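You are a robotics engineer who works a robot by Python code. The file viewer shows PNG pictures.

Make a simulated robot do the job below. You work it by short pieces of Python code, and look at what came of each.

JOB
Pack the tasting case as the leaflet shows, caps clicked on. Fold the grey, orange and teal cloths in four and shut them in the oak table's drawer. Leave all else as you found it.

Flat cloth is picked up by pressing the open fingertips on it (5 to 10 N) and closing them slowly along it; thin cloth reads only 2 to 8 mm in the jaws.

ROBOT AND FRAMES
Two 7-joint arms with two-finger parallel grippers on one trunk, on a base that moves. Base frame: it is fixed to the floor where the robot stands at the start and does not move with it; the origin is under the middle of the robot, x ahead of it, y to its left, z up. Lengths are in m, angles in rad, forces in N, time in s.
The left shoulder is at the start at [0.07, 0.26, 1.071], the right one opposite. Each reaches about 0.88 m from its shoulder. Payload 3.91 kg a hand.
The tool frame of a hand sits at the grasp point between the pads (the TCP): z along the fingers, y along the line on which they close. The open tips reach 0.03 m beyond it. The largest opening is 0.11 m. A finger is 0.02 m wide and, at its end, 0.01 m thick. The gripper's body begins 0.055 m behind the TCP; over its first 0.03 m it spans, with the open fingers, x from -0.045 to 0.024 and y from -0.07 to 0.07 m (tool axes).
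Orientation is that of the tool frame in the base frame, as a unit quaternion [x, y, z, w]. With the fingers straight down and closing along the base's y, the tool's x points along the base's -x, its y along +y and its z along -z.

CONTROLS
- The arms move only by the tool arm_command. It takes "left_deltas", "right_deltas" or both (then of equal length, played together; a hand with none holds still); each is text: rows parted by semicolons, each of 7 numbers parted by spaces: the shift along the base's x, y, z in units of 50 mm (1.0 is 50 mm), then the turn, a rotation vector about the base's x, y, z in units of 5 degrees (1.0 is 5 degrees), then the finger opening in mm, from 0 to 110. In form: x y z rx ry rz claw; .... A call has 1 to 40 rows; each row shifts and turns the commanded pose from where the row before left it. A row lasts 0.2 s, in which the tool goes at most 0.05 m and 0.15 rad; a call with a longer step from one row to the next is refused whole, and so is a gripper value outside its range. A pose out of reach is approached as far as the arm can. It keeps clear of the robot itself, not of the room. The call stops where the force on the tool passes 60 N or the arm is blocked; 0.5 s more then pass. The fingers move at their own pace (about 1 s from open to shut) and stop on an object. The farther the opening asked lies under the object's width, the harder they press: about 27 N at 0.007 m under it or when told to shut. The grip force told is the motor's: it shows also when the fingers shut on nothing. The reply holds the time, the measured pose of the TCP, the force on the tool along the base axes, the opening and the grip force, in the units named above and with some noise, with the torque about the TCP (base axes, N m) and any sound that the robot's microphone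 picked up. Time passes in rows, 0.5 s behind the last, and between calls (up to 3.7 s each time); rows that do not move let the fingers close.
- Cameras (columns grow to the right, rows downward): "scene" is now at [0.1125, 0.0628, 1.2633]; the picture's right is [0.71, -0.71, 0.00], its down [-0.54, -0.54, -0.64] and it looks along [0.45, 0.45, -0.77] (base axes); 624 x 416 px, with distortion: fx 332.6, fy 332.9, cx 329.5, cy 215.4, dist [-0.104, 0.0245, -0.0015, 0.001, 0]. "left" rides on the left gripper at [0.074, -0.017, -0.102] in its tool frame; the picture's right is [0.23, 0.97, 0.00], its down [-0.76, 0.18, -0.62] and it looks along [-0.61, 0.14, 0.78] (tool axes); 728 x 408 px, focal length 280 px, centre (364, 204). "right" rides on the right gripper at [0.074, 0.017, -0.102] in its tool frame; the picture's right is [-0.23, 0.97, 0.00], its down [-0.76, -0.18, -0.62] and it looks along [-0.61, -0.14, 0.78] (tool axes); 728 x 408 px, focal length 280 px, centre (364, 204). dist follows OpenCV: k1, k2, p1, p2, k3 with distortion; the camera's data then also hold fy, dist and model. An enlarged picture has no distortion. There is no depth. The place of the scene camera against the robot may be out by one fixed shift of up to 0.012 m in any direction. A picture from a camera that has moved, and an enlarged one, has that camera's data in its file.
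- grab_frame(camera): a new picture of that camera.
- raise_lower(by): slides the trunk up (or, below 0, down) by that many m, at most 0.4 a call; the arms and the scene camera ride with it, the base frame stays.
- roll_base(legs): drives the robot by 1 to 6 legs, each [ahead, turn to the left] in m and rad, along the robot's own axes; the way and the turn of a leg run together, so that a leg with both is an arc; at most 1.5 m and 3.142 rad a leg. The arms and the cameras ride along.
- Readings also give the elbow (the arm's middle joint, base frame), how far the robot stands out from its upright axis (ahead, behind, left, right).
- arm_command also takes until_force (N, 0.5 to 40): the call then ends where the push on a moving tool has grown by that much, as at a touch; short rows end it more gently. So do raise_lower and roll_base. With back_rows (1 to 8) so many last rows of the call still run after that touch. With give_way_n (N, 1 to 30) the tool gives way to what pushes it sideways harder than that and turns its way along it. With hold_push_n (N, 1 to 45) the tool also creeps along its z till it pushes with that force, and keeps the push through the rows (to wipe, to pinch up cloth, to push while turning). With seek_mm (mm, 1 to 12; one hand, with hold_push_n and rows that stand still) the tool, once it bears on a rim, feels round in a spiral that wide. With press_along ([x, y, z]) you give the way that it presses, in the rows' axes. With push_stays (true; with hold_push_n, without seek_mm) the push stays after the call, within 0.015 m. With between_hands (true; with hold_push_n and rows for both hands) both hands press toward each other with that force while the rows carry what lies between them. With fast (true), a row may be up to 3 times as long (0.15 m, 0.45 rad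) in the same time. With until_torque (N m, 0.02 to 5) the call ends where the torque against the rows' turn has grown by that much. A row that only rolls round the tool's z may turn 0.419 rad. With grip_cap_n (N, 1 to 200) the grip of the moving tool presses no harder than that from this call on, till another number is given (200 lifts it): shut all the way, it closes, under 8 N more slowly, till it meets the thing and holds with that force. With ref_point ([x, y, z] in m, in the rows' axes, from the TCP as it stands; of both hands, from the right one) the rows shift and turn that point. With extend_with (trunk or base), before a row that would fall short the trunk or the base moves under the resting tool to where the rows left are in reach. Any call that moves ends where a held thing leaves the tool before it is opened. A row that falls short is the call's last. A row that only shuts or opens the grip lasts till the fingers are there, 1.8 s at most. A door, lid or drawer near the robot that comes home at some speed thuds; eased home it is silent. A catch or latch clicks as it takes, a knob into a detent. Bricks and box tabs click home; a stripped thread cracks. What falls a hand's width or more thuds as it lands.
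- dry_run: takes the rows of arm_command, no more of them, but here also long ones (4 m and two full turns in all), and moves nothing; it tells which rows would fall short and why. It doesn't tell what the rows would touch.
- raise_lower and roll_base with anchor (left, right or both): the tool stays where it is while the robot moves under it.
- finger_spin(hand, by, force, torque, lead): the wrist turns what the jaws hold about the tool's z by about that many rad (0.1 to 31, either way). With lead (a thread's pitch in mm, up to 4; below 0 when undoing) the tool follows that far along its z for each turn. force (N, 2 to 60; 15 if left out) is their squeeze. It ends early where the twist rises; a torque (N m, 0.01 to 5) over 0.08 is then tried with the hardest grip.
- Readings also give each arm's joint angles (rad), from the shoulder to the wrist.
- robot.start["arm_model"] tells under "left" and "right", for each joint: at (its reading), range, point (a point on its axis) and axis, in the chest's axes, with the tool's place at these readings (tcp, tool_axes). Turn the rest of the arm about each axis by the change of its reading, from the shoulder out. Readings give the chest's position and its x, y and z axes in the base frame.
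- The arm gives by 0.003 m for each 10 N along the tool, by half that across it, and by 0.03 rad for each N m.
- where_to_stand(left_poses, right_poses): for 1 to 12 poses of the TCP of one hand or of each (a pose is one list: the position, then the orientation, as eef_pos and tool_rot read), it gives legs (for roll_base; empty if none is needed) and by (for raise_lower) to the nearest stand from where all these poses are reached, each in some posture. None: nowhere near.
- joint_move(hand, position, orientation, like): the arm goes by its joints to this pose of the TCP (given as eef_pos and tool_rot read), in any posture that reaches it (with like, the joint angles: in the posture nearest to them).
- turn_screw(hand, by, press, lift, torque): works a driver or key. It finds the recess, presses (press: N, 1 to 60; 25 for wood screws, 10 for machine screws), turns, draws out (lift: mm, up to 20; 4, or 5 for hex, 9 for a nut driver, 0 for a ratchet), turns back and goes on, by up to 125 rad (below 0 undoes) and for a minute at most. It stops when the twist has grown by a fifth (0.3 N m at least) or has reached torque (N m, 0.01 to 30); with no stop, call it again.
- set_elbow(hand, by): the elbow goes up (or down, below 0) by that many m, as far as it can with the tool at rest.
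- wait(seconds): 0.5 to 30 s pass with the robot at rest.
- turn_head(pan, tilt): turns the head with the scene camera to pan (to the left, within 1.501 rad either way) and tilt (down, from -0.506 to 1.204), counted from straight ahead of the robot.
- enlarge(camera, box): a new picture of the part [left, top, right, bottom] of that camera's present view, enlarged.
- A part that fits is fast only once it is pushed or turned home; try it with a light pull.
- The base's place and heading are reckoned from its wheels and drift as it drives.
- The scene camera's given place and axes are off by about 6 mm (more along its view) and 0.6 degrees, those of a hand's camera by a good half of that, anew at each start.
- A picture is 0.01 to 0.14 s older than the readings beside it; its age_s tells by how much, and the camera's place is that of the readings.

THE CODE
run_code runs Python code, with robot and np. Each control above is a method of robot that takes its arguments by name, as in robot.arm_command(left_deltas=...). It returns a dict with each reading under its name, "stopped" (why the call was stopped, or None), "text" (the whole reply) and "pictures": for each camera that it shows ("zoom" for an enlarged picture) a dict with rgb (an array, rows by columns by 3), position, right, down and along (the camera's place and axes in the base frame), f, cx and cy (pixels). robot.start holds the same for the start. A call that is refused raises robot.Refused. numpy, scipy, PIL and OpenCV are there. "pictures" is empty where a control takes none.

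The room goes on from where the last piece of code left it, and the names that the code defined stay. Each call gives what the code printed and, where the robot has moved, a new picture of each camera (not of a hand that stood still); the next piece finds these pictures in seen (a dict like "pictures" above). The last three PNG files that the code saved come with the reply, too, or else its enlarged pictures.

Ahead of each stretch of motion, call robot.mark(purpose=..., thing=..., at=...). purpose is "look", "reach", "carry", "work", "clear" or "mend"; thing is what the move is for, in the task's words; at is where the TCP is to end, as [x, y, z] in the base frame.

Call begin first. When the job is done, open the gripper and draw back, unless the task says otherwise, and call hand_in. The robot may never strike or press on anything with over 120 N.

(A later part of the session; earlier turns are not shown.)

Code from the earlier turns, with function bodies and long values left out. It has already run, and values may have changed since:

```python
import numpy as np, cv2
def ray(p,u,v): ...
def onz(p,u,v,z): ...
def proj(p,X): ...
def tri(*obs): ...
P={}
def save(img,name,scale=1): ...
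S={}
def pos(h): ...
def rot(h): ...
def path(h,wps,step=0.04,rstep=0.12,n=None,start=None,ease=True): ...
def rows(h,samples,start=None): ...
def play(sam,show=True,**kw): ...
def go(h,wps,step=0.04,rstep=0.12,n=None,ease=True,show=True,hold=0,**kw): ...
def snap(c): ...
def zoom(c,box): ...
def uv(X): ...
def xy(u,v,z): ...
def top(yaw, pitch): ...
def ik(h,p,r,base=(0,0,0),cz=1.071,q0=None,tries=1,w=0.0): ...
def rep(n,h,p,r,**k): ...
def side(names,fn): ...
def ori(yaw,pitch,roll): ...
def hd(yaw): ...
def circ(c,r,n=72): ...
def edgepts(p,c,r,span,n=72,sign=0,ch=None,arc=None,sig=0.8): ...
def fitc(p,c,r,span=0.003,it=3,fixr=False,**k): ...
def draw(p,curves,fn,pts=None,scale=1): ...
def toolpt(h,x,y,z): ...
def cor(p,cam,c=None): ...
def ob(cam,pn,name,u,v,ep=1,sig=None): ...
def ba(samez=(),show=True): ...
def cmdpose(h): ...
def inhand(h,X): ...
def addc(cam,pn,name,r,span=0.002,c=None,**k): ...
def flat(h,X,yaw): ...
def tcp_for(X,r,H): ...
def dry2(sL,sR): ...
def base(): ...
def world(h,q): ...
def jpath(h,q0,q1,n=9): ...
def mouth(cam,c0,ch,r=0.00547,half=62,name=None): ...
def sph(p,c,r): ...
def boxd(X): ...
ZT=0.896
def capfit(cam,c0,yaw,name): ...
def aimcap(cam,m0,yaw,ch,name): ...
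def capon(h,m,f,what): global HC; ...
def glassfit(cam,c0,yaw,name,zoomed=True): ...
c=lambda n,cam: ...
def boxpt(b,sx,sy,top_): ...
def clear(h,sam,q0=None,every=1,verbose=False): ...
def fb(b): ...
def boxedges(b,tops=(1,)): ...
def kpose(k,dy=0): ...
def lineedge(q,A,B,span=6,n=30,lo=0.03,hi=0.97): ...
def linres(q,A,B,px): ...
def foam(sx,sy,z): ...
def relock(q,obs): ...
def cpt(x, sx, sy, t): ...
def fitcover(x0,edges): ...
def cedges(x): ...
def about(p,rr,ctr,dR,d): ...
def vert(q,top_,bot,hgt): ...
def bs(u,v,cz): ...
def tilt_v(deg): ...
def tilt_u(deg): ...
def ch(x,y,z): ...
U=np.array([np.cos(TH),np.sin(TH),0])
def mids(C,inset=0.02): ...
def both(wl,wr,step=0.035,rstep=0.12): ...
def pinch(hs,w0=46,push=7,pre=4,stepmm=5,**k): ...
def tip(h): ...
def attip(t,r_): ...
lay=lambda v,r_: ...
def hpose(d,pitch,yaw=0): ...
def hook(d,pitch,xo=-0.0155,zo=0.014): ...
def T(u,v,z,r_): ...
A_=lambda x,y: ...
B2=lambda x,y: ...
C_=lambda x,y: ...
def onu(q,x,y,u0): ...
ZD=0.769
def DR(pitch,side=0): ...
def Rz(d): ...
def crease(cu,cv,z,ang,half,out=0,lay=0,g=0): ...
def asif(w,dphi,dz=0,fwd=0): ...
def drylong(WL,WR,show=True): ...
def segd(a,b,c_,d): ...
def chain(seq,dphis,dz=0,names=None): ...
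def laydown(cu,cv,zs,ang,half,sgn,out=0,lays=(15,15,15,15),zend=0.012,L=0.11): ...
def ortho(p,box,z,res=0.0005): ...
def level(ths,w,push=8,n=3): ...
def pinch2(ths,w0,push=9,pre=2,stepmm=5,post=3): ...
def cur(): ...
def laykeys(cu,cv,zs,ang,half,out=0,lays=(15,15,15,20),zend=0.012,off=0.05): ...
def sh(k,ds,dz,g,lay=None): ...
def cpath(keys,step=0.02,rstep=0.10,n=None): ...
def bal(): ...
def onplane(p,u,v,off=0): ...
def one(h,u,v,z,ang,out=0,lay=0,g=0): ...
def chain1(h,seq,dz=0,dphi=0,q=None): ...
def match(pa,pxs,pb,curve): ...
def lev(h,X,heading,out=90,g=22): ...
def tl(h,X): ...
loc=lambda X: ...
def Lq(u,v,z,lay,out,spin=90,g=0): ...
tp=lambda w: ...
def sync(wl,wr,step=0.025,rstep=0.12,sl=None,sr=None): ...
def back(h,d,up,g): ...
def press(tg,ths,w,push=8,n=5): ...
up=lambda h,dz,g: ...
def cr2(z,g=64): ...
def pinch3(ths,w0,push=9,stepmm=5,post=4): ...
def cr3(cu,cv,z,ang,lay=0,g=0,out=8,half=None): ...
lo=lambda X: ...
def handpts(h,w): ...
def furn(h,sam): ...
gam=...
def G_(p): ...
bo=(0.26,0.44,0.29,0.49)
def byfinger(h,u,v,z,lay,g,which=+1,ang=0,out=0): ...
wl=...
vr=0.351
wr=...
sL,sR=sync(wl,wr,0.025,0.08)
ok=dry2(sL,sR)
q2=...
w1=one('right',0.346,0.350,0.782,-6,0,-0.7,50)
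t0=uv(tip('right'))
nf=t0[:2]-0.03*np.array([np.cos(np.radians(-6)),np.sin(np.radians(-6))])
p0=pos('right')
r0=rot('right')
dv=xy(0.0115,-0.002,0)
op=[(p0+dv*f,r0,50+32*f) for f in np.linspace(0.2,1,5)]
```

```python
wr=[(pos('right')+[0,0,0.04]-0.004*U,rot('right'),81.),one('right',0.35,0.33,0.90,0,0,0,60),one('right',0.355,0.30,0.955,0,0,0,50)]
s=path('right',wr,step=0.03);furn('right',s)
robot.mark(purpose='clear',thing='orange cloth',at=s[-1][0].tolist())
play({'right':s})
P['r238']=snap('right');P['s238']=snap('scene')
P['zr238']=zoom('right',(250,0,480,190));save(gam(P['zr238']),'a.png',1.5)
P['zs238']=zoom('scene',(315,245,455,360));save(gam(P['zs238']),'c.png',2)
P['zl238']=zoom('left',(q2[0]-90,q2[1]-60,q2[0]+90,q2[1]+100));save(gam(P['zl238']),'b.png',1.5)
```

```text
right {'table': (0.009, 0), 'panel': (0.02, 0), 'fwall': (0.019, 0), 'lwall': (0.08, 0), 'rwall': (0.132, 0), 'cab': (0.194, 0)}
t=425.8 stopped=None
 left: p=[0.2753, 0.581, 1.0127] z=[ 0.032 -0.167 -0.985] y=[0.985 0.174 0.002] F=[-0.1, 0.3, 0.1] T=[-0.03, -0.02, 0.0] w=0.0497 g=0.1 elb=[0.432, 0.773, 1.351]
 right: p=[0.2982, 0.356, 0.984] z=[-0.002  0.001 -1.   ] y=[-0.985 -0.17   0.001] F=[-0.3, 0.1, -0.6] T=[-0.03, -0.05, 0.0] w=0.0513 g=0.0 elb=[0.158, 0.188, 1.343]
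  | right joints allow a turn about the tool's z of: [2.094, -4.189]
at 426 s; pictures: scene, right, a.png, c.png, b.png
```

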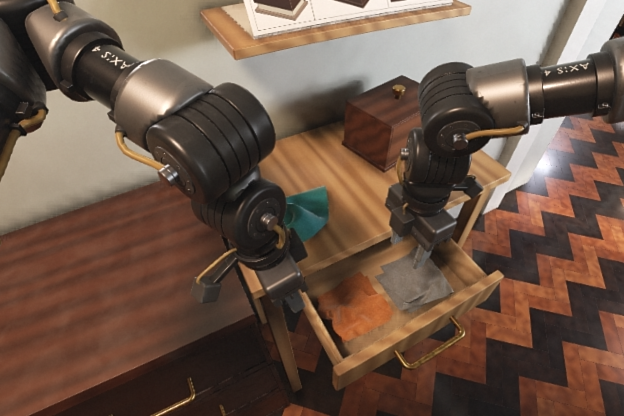

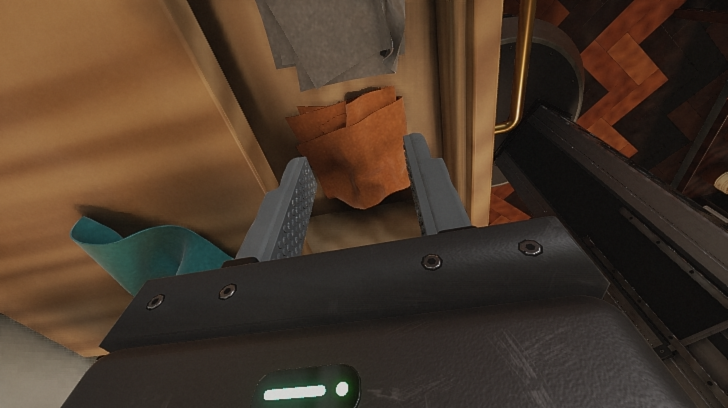

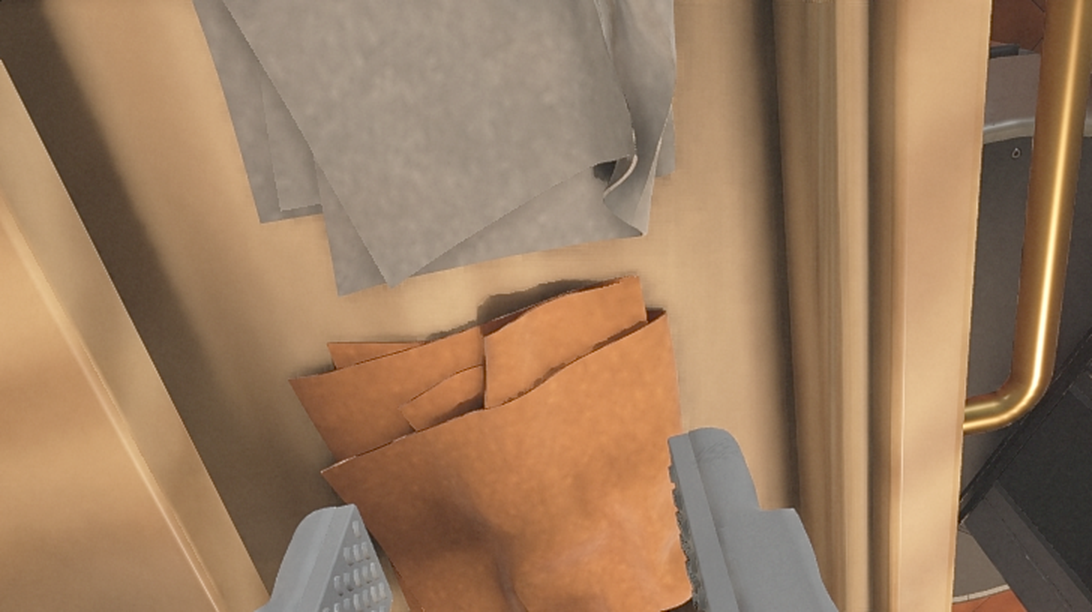

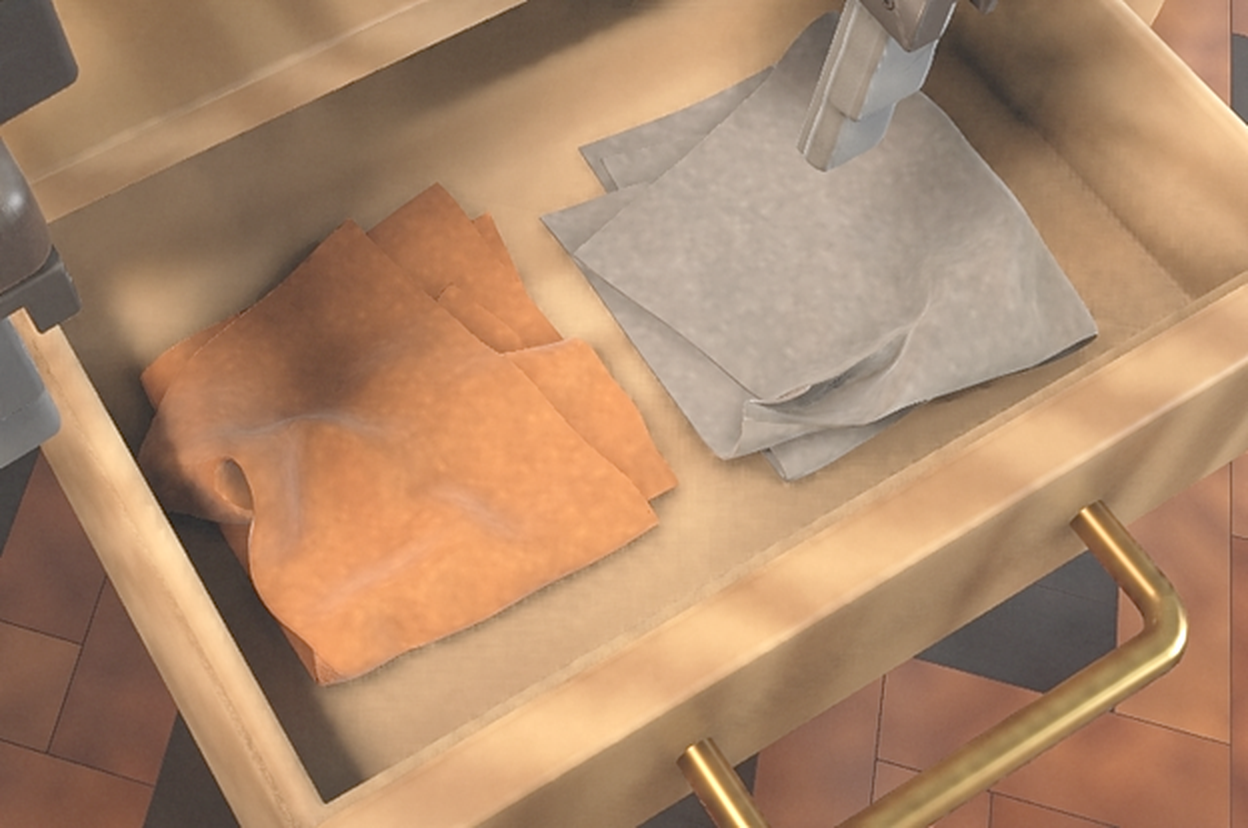

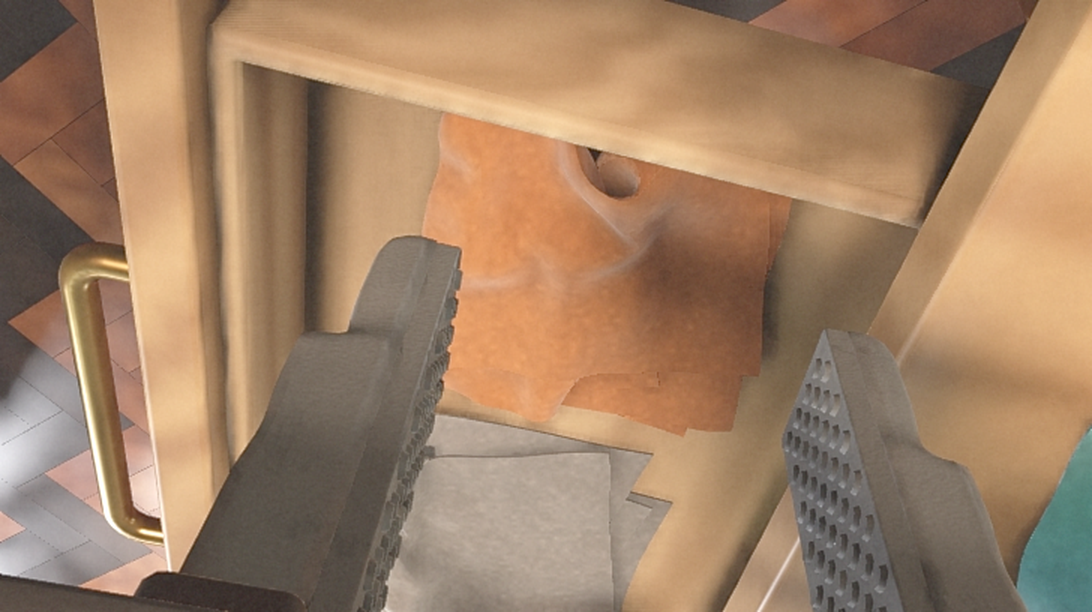

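```python
zr=c('zr238','right');zs=c('zs238','scene');zl=c('zl238','left')
def tt(n,a,b,A=zr,sa=1.5,B=zs,sb=2):
    X,e=tri((A,a[0]/sa,a[1]/sa),(B,b[0]/sb,b[1]/sb));print(n,uv(X).round(3),e);return uv(X)
o_=[tt('o TL',(321,472),(350,220)),tt('o BL',(400,406),(450,286)),tt('o BR',(289,380),(437,183)),tt('o TR',(329,343),(489,214))]
g_=[tt('g1',(390,286),(574,254)),tt('g2',(339,296),(540,217)),tt('g3',(280,210),(600,158)),tt('g4',(260,223),(580,148))]
for n,L in(('orange',o_),('grey',g_)):
    L=np.array(L)[:,:2];print(n,'max pair',max(np.linalg.norm(a-b) for a in L for b in L).round(3),'max from mean',np.linalg.norm(L-L.mean(0),axis=1).max().round(3))
tt('bulge',(625,195),(237,470),zl,1.5);tt('bulge2',(640,245),(320,418),zl,1.5);tt('grey curl',(635,158),(745,402))
save(np.hstack([ortho(G_(zs),(0.26,0.47,0.12,0.49),ZD+0.006,0.0004)]),'o.png')
```

```text
o TL [0.452 0.36  0.778] [0.0012, 0.0012]
o BL [0.415 0.343 0.775] [0.0016, 0.0016]
o BR [0.451 0.325 0.774] [0.0016, 0.0016]
o TR [0.432 0.316 0.773] [0.0017, 0.0017]
g1 [0.404 0.302 0.778] [0.0016, 0.0016]
g2 [0.423 0.302 0.774] [0.0017, 0.0017]
g3 [0.43  0.273 0.777] [0.0018, 0.0018]
g4 [0.439 0.275 0.774] [0.0014, 0.0014]
orange max pair 0.048 max from mean 0.028
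grey max pair 0.044 max from mean 0.025
bulge [0.379 0.445 0.818] [0.0011, 0.0011]
bulge2 [0.392 0.409 0.788] [0.0006, 0.0006]
grey curl [0.325 0.286 0.787] [0.0085, 0.0085]
at 426 s; pictures: o.png
```

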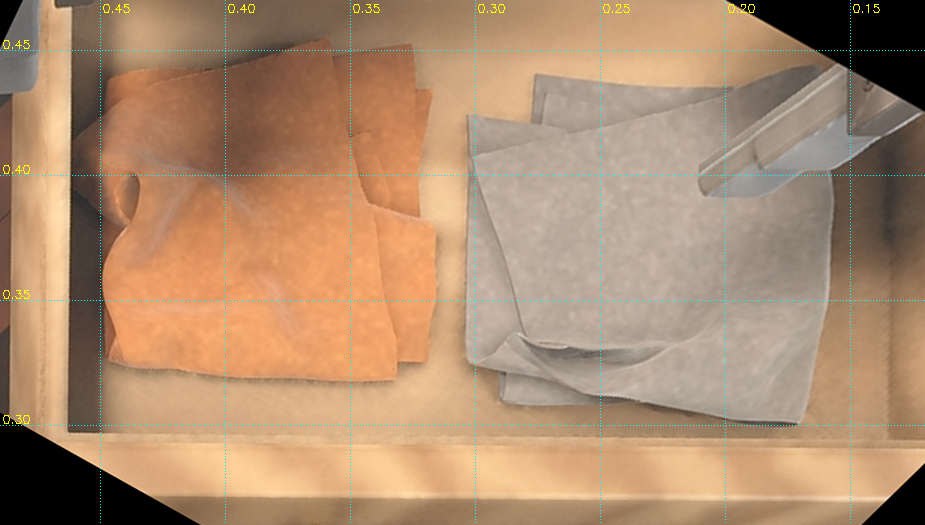

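```python
wl=[one('left',0.372,0.44,0.93,0,2,6,20),one('left',0.376,0.428,0.85,0,0,12,14),one('left',0.378,0.432,0.815,0,0,12,14),one('left',0.379,0.443,0.786,0,0,12,14)]
s=path('left',wl,step=0.025)
wr=[one('right',0.355,0.275,0.955,0,8,0,50)]
sR=path('right',wr,step=0.02)
ok=dry2(s,sR);furn('left',s+[(s[-1][0]-[0,0,0.006],s[-1][1],14)])
if ok:
    robot.mark(purpose='work',thing='orange cloth',at=s[-1][0].tolist())
    play({'left':s,'right':sR},show=False)
    play({'left':[(pos('left'),rot('left'),14.)]*5},hold_push_n=5)
    P['zs239']=zoom('scene',(315,245,455,360));save(gam(P['zs239']),'c.png',1.5)
```

```text
every row is in reach
left {'table': (0.01, 10), 'panel': (0.022, 12), 'fwall': (0.015, 12), 'lwall': (0.008, 12), 'rwall': (0.26, 9), 'cab': (0.065, 12)}
t=429.8 stopped=None
 left: p=[0.2917, 0.5005, 0.8122] z=[ 0.209  0.034 -0.977] y=[0.964 0.162 0.212] F=[-0.4, -0.3, 0.9] T=[0.01, -0.03, -0.01] w=0.0135 g=0.1 elb=[0.375, 0.627, 1.203]
 right: p=[0.3028, 0.3278, 0.9841] z=[-0.026  0.137 -0.99 ] y=[-0.986 -0.17   0.002] F=[-0.5, 0.3, -0.6] T=[-0.02, -0.07, -0.02] w=0.0513 g=0.1 elb=[0.134, 0.152, 1.332]
  | left joints allow a turn about the tool's z of: [5.585, -0.524]
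at 430 s; pictures: scene, right, left, c.png
```

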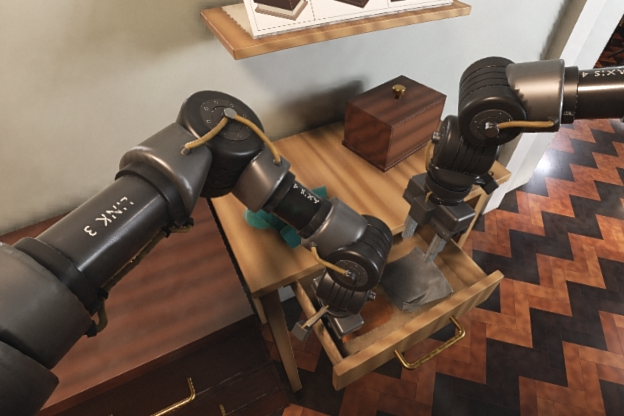

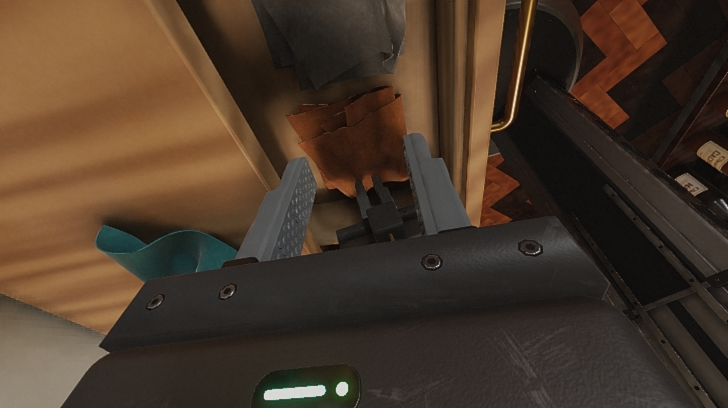

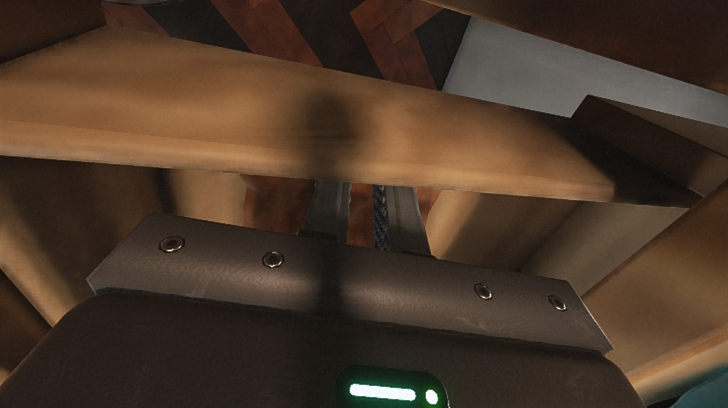

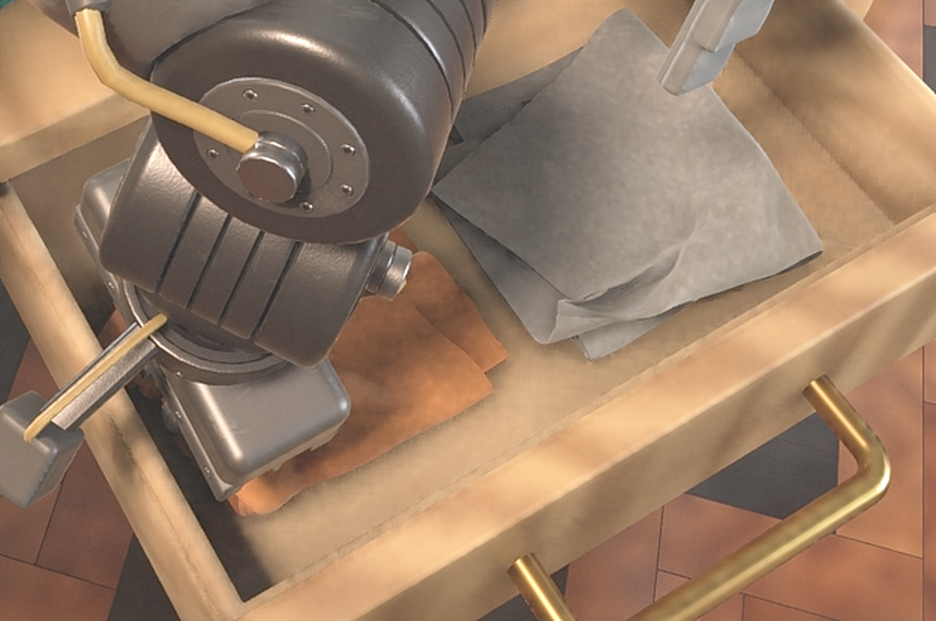

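```python
print('back-left floor corner',uv(onz(c('zr230','right'),208/1.3,415/1.3,ZD)).round(3),uv(onz(c('zr232','right'),143/1.3,492/1.3,ZD)).round(3))
save(gam(P['r231']) if 'r231' in P else gam(P['zr230']),'b.png',1.3)
zrT=c('zrT','right');zlT=c('zlT','left')
for n,a,b in(('A',(805,378),(290,154)),('B',(288,68),(375,583)),('far corner',(485,497),(765,233)),('edge wave',(600,392),(440,178))):
    X,e=tri((zrT,a[0]/1.5,a[1]/1.5),(zlT,b[0]/1.5,b[1]/1.5));print(n,uv(X).round(3),e)
bt=(0.46,0.72,0.28,0.58)
save(np.hstack([ortho(G_(zrT),bt,ZT+0.003,0.0004),ortho(G_(zlT),bt,ZT+0.003,0.0004)]),'o.png')
```

```text
back-left floor corner [0.587 0.478 0.769] [0.547 0.474 0.769]
A [0.498 0.462 0.904] [0.0001, 0.0001]
B [0.603 0.325 0.918] [0.0054, 0.0054]
far corner [0.635 0.479 0.929] [0.0, 0.0]
edge wave [0.571 0.46  0.892] [0.0145, 0.0145]
at 430 s; pictures: b.png, o.png
```

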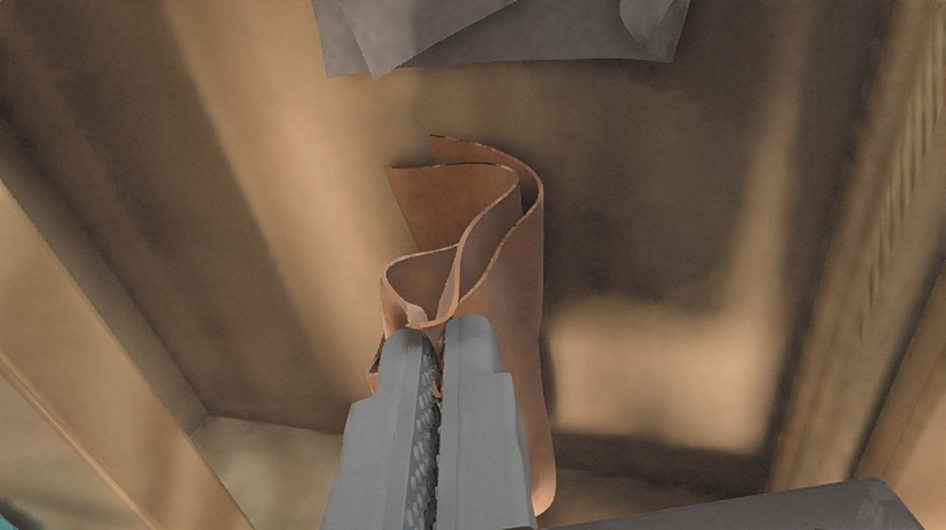

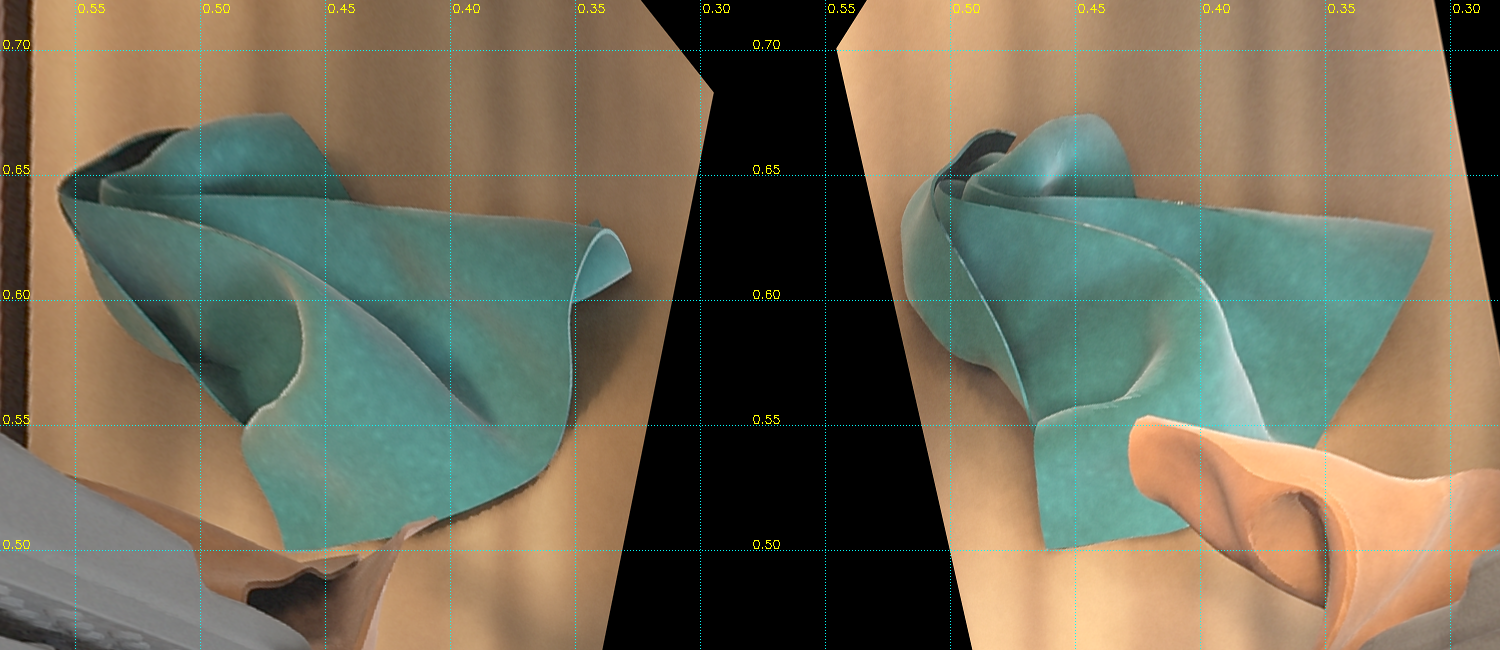

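```python
A_=np.array([0.499,0.463])
for an in(15,25,35,46): 
    print(an,end=' ');chain1('left',[one('left',0.523,0.441,ZT+0.002,an,0,0,40)])
def DT(u,v,z,p,g): return T(u,v,z,DR(p))+(g,)
push=[DT(0.337+0.106*f,0.385,0.779,3+29*f,70) for f in np.linspace(0,1,9)]
chain1('right',[DT(0.34,0.37,0.89,3,70)]+push[::2]);furn('right',push)
```

```text
15 0 err 0.00 m 0.34 [ 1.71  0.22 -2.04  1.57 -1.13  0.14  2.24] elbow [0.56 0.66 1.29] wrist [0.52 0.44 1.12]
25 0 err 0.00 m 0.31 [ 1.7   0.22 -2.02  1.57 -1.15  0.12  2.4 ] elbow [0.56 0.66 1.28] wrist [0.52 0.44 1.12]
35 0 err 0.00 m 0.29 [ 1.68  0.23 -1.99  1.56 -1.18  0.11  2.57] elbow [0.56 0.66 1.28] wrist [0.52 0.44 1.12]
46 0 err 0.00 m 0.25 [ 1.67  0.23 -1.96  1.56 -1.21  0.1   2.75] elbow [0.56 0.66 1.27] wrist [0.52 0.44 1.12]
0 err 0.00 m 0.42 [ 1.79  0.03 -2.14  1.93 -0.95 -0.03 -0.34] elbow [0.23 0.2  1.32] wrist [0.33 0.37 1.11]
1 err 0.00 m 0.32 [ 1.54 -0.04 -2.24  1.75 -0.89 -0.19 -0.44] elbow [0.24 0.22 1.22] wrist [0.33 0.39 1.  ]
2 err 0.00 m 0.34 [ 1.52 -0.01 -2.22  1.75 -0.85 -0.32 -0.48] elbow [0.24 0.21 1.21] wrist [0.32 0.39 1.  ]
3 err 0.00 m 0.36 [ 1.49  0.01 -2.2   1.74 -0.8  -0.45 -0.54] elbow [0.23 0.2  1.2 ] wrist [0.32 0.39 0.99]
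4 err 0.00 m 0.37 [ 1.45  0.04 -2.19  1.72 -0.71 -0.57 -0.62] elbow [0.23 0.2  1.19] wrist [0.32 0.39 0.98]
5 err 0.00 m 0.37 [ 1.41  0.06 -2.19  1.69 -0.58 -0.68 -0.74] elbow [0.22 0.19 1.17] wrist [0.33 0.39 0.97]
right {'table': (0.013, 0), 'panel': (0.019, 0), 'fwall': (0.015, 0), 'lwall': (0.019, 4), 'rwall': (0.184, 4), 'cab': (0.128, 8)}
at 430 s; pictures: none, as the robot has not moved
```

```python
wl=[(pos('left')-0.05*rot('left').apply([0,0,1]),rot('left'),14.),one('left',0.375,0.455,0.93,5,2,6,24),one('left',0.43,0.49,1.0,20,0,2,38),one('left',0.49,0.485,1.015,35,0,0,40),one('left',0.51,0.47,1.01,42,0,0,40),one('left',0.515,0.465,1.005,44,0,0,40)]
wr=[one('right',0.353,0.272,0.955,8,7,0,52),one('right',0.35,0.272,0.95,30,5,0,58),one('right',0.345,0.30,0.935,60,2,0,66),DT(0.34,0.36,0.89,3,70),DT(0.338,0.385,0.83,3,70),DT(0.337,0.385,0.80,3,70)]
sL,sR=sync(wl,wr,0.035,0.13);print(len(sL));ok=dry2(sL,sR);furn('left',sL);furn('right',sR);clear('left',sL,every=2)
if ok:
    robot.mark(purpose='reach',thing='orange cloth',at=push[0][0].tolist())
    play({'left':sL,'right':sR})
    P['zs240']=zoom('scene',(315,245,455,360));save(gam(P['zs240']),'c.png',1.5)
```

```text
18
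every row is in reach
left {'table': (0.013, 0), 'panel': (0.022, 0), 'fwall': (0.021, 0), 'lwall': (0.019, 0), 'rwall': (0.268, 0), 'cab': (0.069, 0)}
right {'table': (0.033, 17), 'panel': (0.025, 17), 'fwall': (0.035, 17), 'lwall': (0.037, 17), 'rwall': (0.151, 6), 'cab': (0.137, 16)}
left least shelf clearance (np.float64(0.062), 'p6', 17)
t=434.1 stopped=None
 left: p=[0.4278, 0.5471, 1.034] z=[-0.002  0.001 -1.   ] y=[ 0.593  0.805 -0.001] F=[-0.1, -0.1, -0.1] T=[0.01, -0.01, 0.0] w=0.0383 g=0.0 elb=[0.429, 0.776, 1.368]
 right: p=[0.2647, 0.4378, 0.8296] z=[ 0.05   0.008 -0.999] y=[ 0.162 -0.987  0.   ] F=[-0.2, 0.3, -0.1] T=[-0.05, -0.04, -0.02] w=0.0705 g=0.1 elb=[0.203, 0.253, 1.234]
  | left joints allow a turn about the tool's z of: [5.934, -0.175]
  | right joints allow a turn about the tool's z of: [3.491, -2.618]
at 434 s; pictures: scene, right, left, c.png
```

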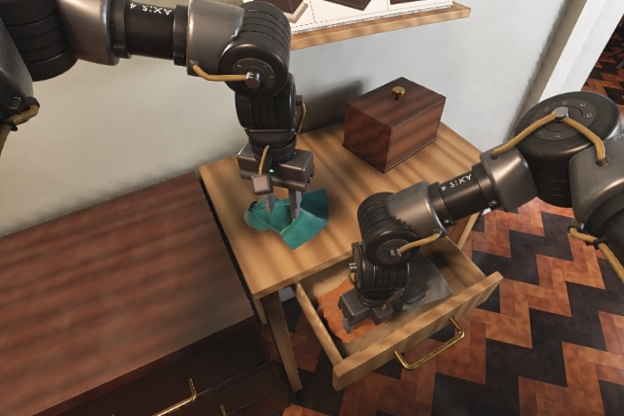

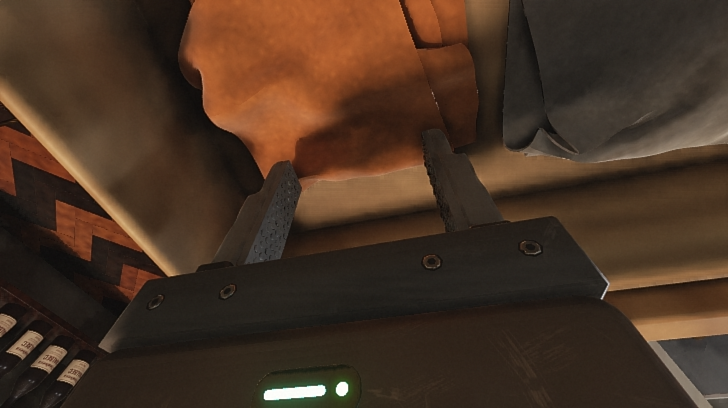

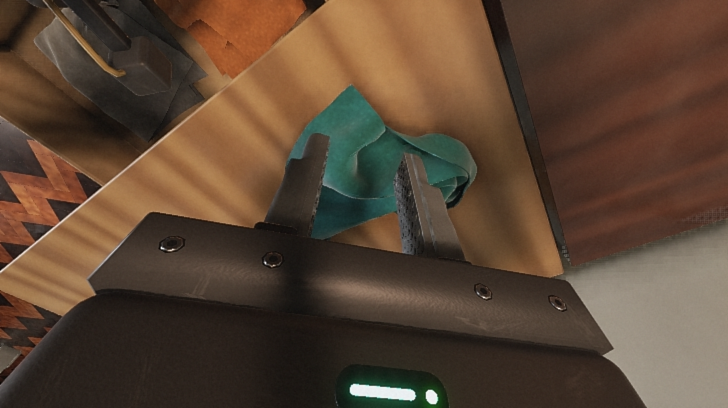

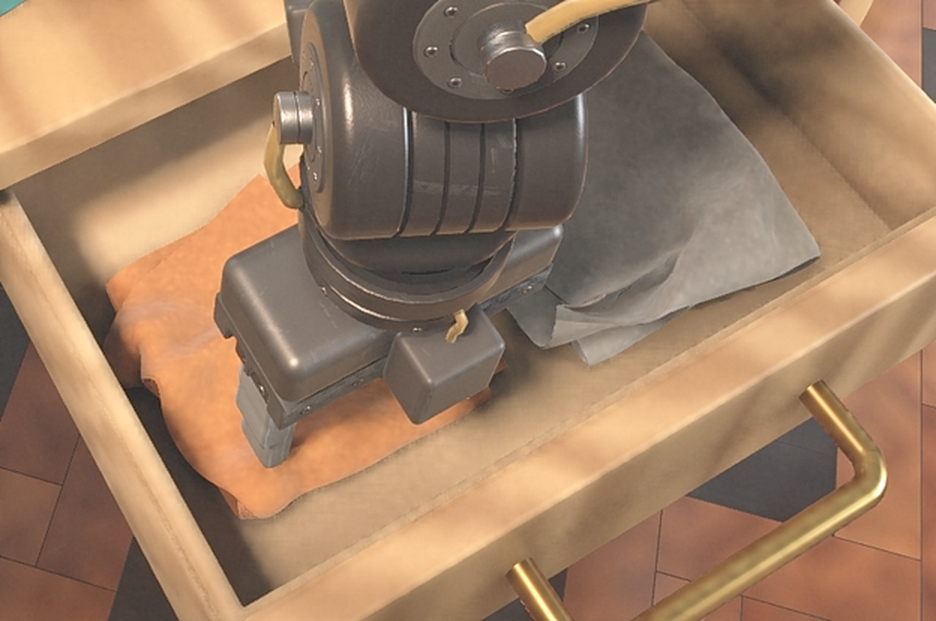

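```python
zs=c('zs240','scene')
def ontool(h,p,px,axis,val):
    o,d=ray(p,*px);r_=rot(h).inv();o=r_.apply(o-pos(h));d=r_.apply(d);return (o+d*(val-o[axis])/d[axis]).round(3)
for n,px in(('near-left bottom',(418,422)),('near-right bottom',(490,385)),('near-left top',(422,378)),('near-right top',(503,343)),('far-left bottom',(386,385))):
    print(n,[ontool('right',zs,(px[0]/1.5,px[1]/1.5),1,y) for y in(-0.02,-0.015,0.015,0.02)])
```

```text
near-left bottom [array([-0.045, -0.02 , -0.069]), array([-0.042, -0.015, -0.054]), array([-0.019,  0.015,  0.036]), array([-0.015,  0.02 ,  0.051])]
near-right bottom [array([-0.065, -0.02 , -0.143]), array([-0.061, -0.015, -0.13 ]), array([-0.042,  0.015, -0.052]), array([-0.039,  0.02 , -0.039])]
near-left top [array([-0.041, -0.02 , -0.097]), array([-0.037, -0.015, -0.082]), array([-0.014,  0.015,  0.003]), array([-0.01 ,  0.02 ,  0.018])]
near-right top [array([-0.063, -0.02 , -0.17 ]), array([-0.06 , -0.015, -0.158]), array([-0.04 ,  0.015, -0.084]), array([-0.037,  0.02 , -0.072])]
far-left bottom [array([-0.028, -0.02 , -0.062]), array([-0.024, -0.015, -0.047]), array([0.002, 0.015, 0.045]), array([0.006, 0.02 , 0.06 ])]
at 434 s; pictures: none, as the robot has not moved
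```

```python
robot.mark(purpose='carry',thing='orange cloth',at=push[-1][0].tolist())
go('right',[DT(0.336,0.385,0.784,3,70)],step=0.012,show=False)
z0=uv(tip('right'))[2]
fs=np.r_[0.03,np.linspace(0.1,0.92,9),0.98,1]
push=[DT(0.336+0.107*f,0.385,z0+0.005*f,3+29*f,70) for f in fs]
play({'right':[(pos('right'),rot('right'),70.)]*6+push+[push[-1]]},hold_push_n=3.5,press_along=[0,0,-1])
print(uv(tip('right')))
```

```text
t=439.5 stopped=None
 left: p=[0.4274, 0.5471, 1.0344] z=[-0.002  0.001 -1.   ] y=[ 0.593  0.805 -0.001] F=[-0.5, -0.3, 0.1] T=[0.04, -0.06, -0.01] w=0.0383 g=0.1 elb=[0.429, 0.776, 1.368]
 right: p=[0.3545, 0.4528, 0.8093] z=[ 0.522  0.087 -0.849] y=[ 0.162 -0.987 -0.001] F=[-1.5, -0.2, 2.9] T=[-0.12, -0.1, -0.06] w=0.0694 g=0.0 elb=[0.19, 0.236, 1.188]
  | right joints allow a turn about the tool's z of: [6.109, -2.443]
[0.4429 0.385  0.7838]
at 440 s; pictures: scene, right
```

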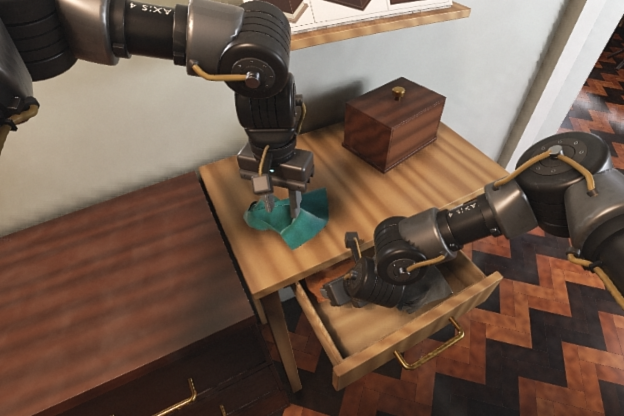

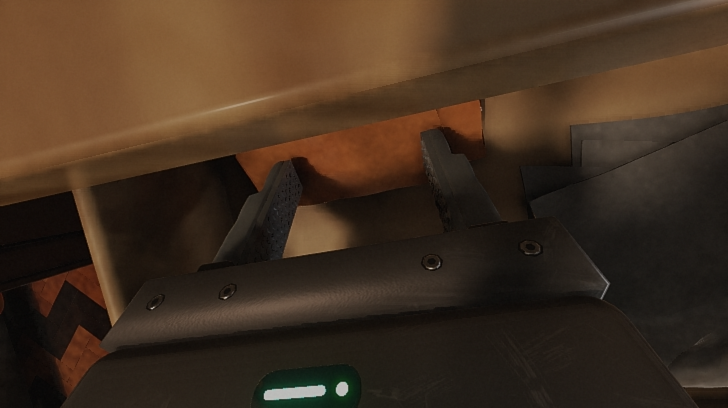

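```python
P['l241']=snap('left');print('A',uv(onz(c('l241','left'),353,85,0.902)).round(3))
pA=(0.527,0.437)
r_=rot('right');pr0=pos('right')
def invasif(w,dphi): return asif(w,-dphi)
park=asif(one('right',0.47,0.60,1.05,-35,85,0,30),38.4)
print('park',uv(tp(park)).round(3))
wr=[(pr0+[0,0,0.008]-0.012*r_.apply([0,0,1]),r_,70.),(pr0+[0,0,0.01]-0.06*r_.apply([0,0,1]),r_,60.),DT(0.365,0.35,0.92,25,45),one('right',0.35,0.30,0.97,20,10,15,35),one('right',0.34,0.30,1.02,-40,45,10,30),park]
wl=[one('left',0.516,0.463,1.003,44,0,0,39),one('left',0.52,0.455,0.99,45,0,0,39),one('left',0.524,0.445,0.97,46,0,0,39),one('left',*pA,0.95,46,0,0,39),one('left',*pA,0.93,46,0,0,39),one('left',*pA,ZT+0.016,46,0,0,39)]
sL,sR=sync(wl,wr,0.035,0.135);print(len(sL));ok=dry2(sL,sR);furn('right',sR);chain1('right',wr)
```

```text
A [0.502 0.464 0.902]
park [0.335 0.328 1.05 ]
31
every row is in reach
right {'table': (0.027, 0), 'panel': (0.064, 1), 'fwall': (0.065, 0), 'lwall': (0.019, 0), 'rwall': (0.182, 25), 'cab': (0.128, 0)}
0 err 0.00 m 0.37 [ 1.46  0.06 -2.2   1.76 -0.62 -0.68 -0.67] elbow [0.22 0.19 1.2 ] wrist [0.32 0.39 0.99]
1 err 0.00 m 0.42 [ 1.54  0.09 -2.15  1.93 -0.75 -0.72 -0.53] elbow [0.22 0.18 1.23] wrist [0.29 0.39 1.03]
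2 err 0.00 m 0.37 [ 1.77  0.19 -2.1   2.14 -0.9  -0.5  -0.36] elbow [0.19 0.15 1.31] wrist [0.27 0.35 1.12]
3 err 0.00 m 0.50 [ 1.78  0.46 -1.91  1.95 -0.96  0.11  0.5 ] elbow [0.11 0.09 1.32] wrist [0.31 0.24 1.18]
4 err 0.00 m 0.34 [ 1.62  0.85 -1.76  2.18 -0.63 -0.04  1.28] elbow [-0.02  0.03  1.26] wrist [0.22 0.2  1.17]
5 err 0.01 m 0.11 [ 0.87  0.96 -1.61  2.4   0.4  -0.42  0.82] elbow [-0.1   0.06  1.1 ] wrist [0.12 0.27 1.07]
at 440 s; pictures: scene
```

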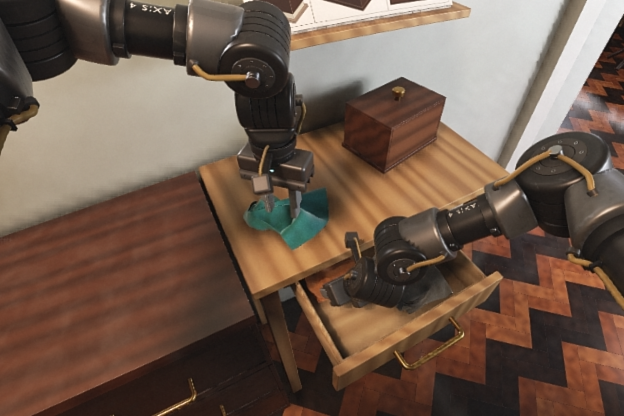

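```python
pA=(0.529,0.438)
wl=[one('left',0.517,0.462,1.0,44,0,0,39),one('left',0.523,0.448,0.975,45,0,0,39),one('left',*pA,0.945,46,0,0,39),one('left',*pA,ZT+0.009,46,0,0,39)]
sL,sR=sync(wl,wr[:4],0.035,0.135);print(len(sL));ok=dry2(sL,sR)
if ok:
    robot.mark(purpose='reach',thing='teal cloth',at=wl[-1][0].tolist())
    play({'left':sL,'right':sR},show=False)
    T0={h:np.array(S[h+'_ft_torque']) for h in('left','right')}
    press({'left':wl[-1]},{'left':0.0},39,n=6)
    P['zl242']=zoom('left',(250,60,500,260));save(gam(P['zl242']),'a.png',1.3)
```

```text
17
every row is in reach
left F [-0.4  0.3  7.4] T about crease -0.174 centre of pressure (far +) 0.0235 tip [0.5291 0.4373 0.9026] y.z 0.0069
right F [-0.6  0.2 -0.6] T about crease -0.019 centre of pressure (far +) -0.0512 tip [0.3493 0.3006 0.9692] y.z -0.2625
at 445 s; pictures: scene, right, left, a.png
```

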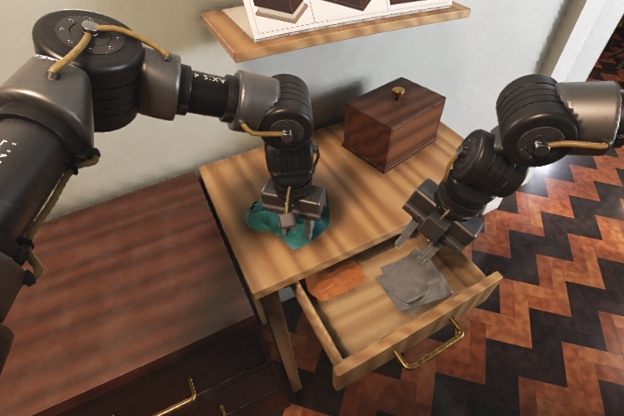

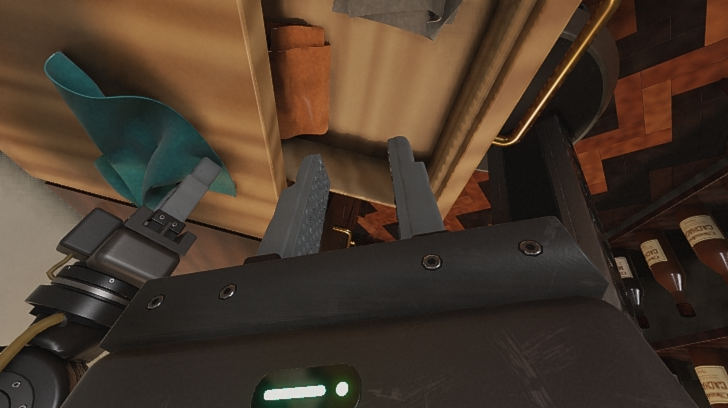

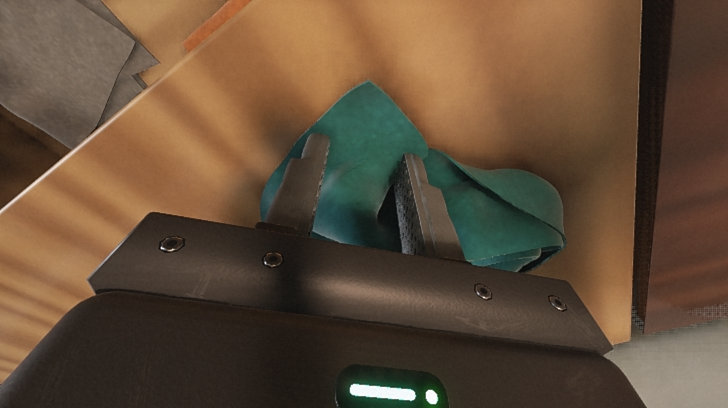

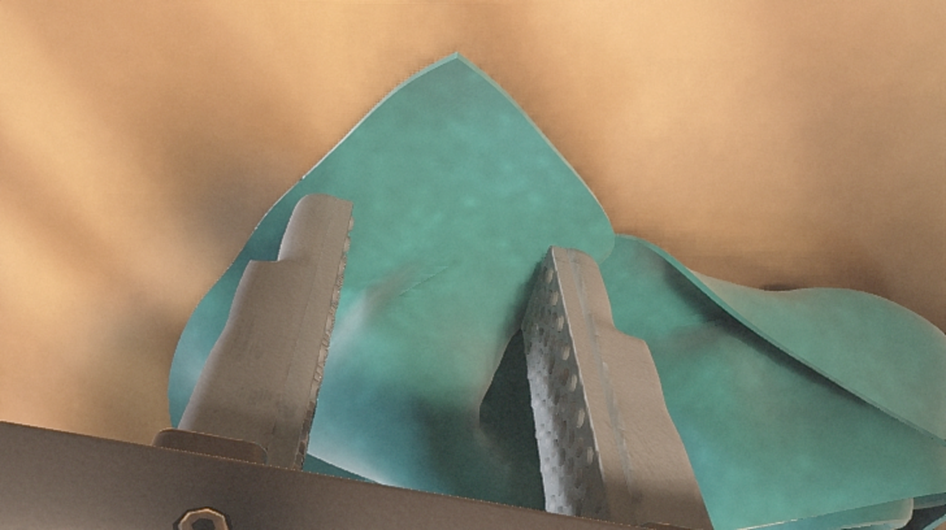

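```python
w1=one('left',0.5165,0.4365,ZT+0.006,55,0,0,34)
s=path('left',[one('left',0.527,0.438,ZT+0.018,48,0,0,36),one('left',0.5165,0.4365,ZT+0.017,55,0,0,34),w1],step=0.012)
t=robot.dry_run(left_deltas=rows('left',s))['text'];print(t)
if 'every row' in t:
    robot.mark(purpose='reach',thing='teal cloth',at=w1[0].tolist())
    play({'left':s},show=False)
    T0={h:np.array(S[h+'_ft_torque']) for h in('left','right')}
    press({'left':w1},{'left':0.0},34,n=6)
    P['zl243']=zoom('left',(250,60,500,260));save(gam(P['zl243']),'a.png',1.3)
```

```text
every row is in reach
left F [-0.3 -1.4  6.5] T about crease 0.08 centre of pressure (far +) -0.0059 tip [0.5162 0.4364 0.9019] y.z 0.0059
right F [-0.4  0.2 -0.9] T about crease -0.024 centre of pressure (far +) -0.0345 tip [0.3492 0.3005 0.9694] y.z -0.2625
at 448 s; pictures: scene, left, a.png
```

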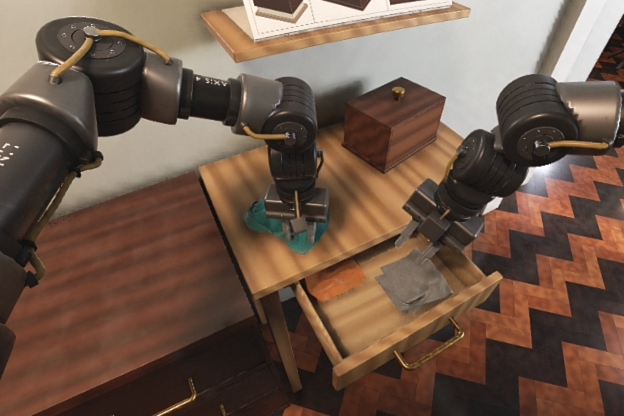

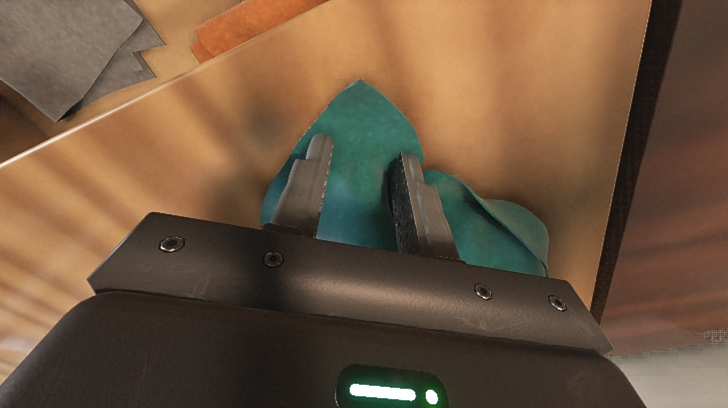

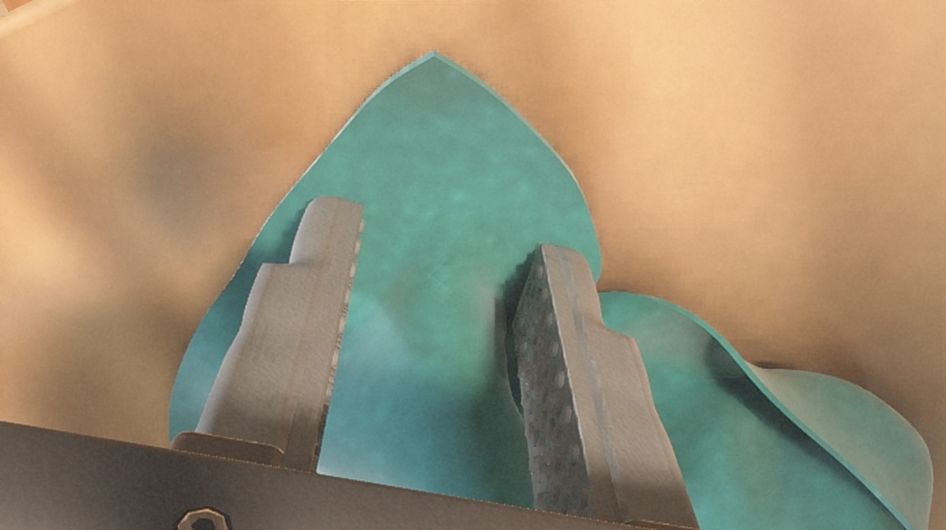

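```python
pinch3({'left':0.0},34,push=8)
P['zl244']=zoom('left',(250,60,500,260));save(gam(P['zl244']),'a.png',1.3)
```

```text
t=451.9 stopped=None
 left: p=[0.4338, 0.5191, 0.9319] z=[ 0.005  0.005 -1.   ] y=[0.425 0.905 0.007] F=[0.0, 0.4, 7.0] T=[0.08, -0.1, -0.01] w=0.0022 g=27.1 elb=[0.434, 0.735, 1.288]
 right: p=[0.2881, 0.3479, 0.9981] z=[ 0.138  0.278 -0.951] y=[-0.836 -0.482 -0.263] F=[-0.7, 0.3, -0.5] T=[-0.02, -0.1, -0.04] w=0.0354 g=0.0 elb=[0.097, 0.107, 1.315]
  | left joints allow a turn about the tool's z of: [6.109, -0.175]
at 452 s; pictures: scene, left, a.png
```

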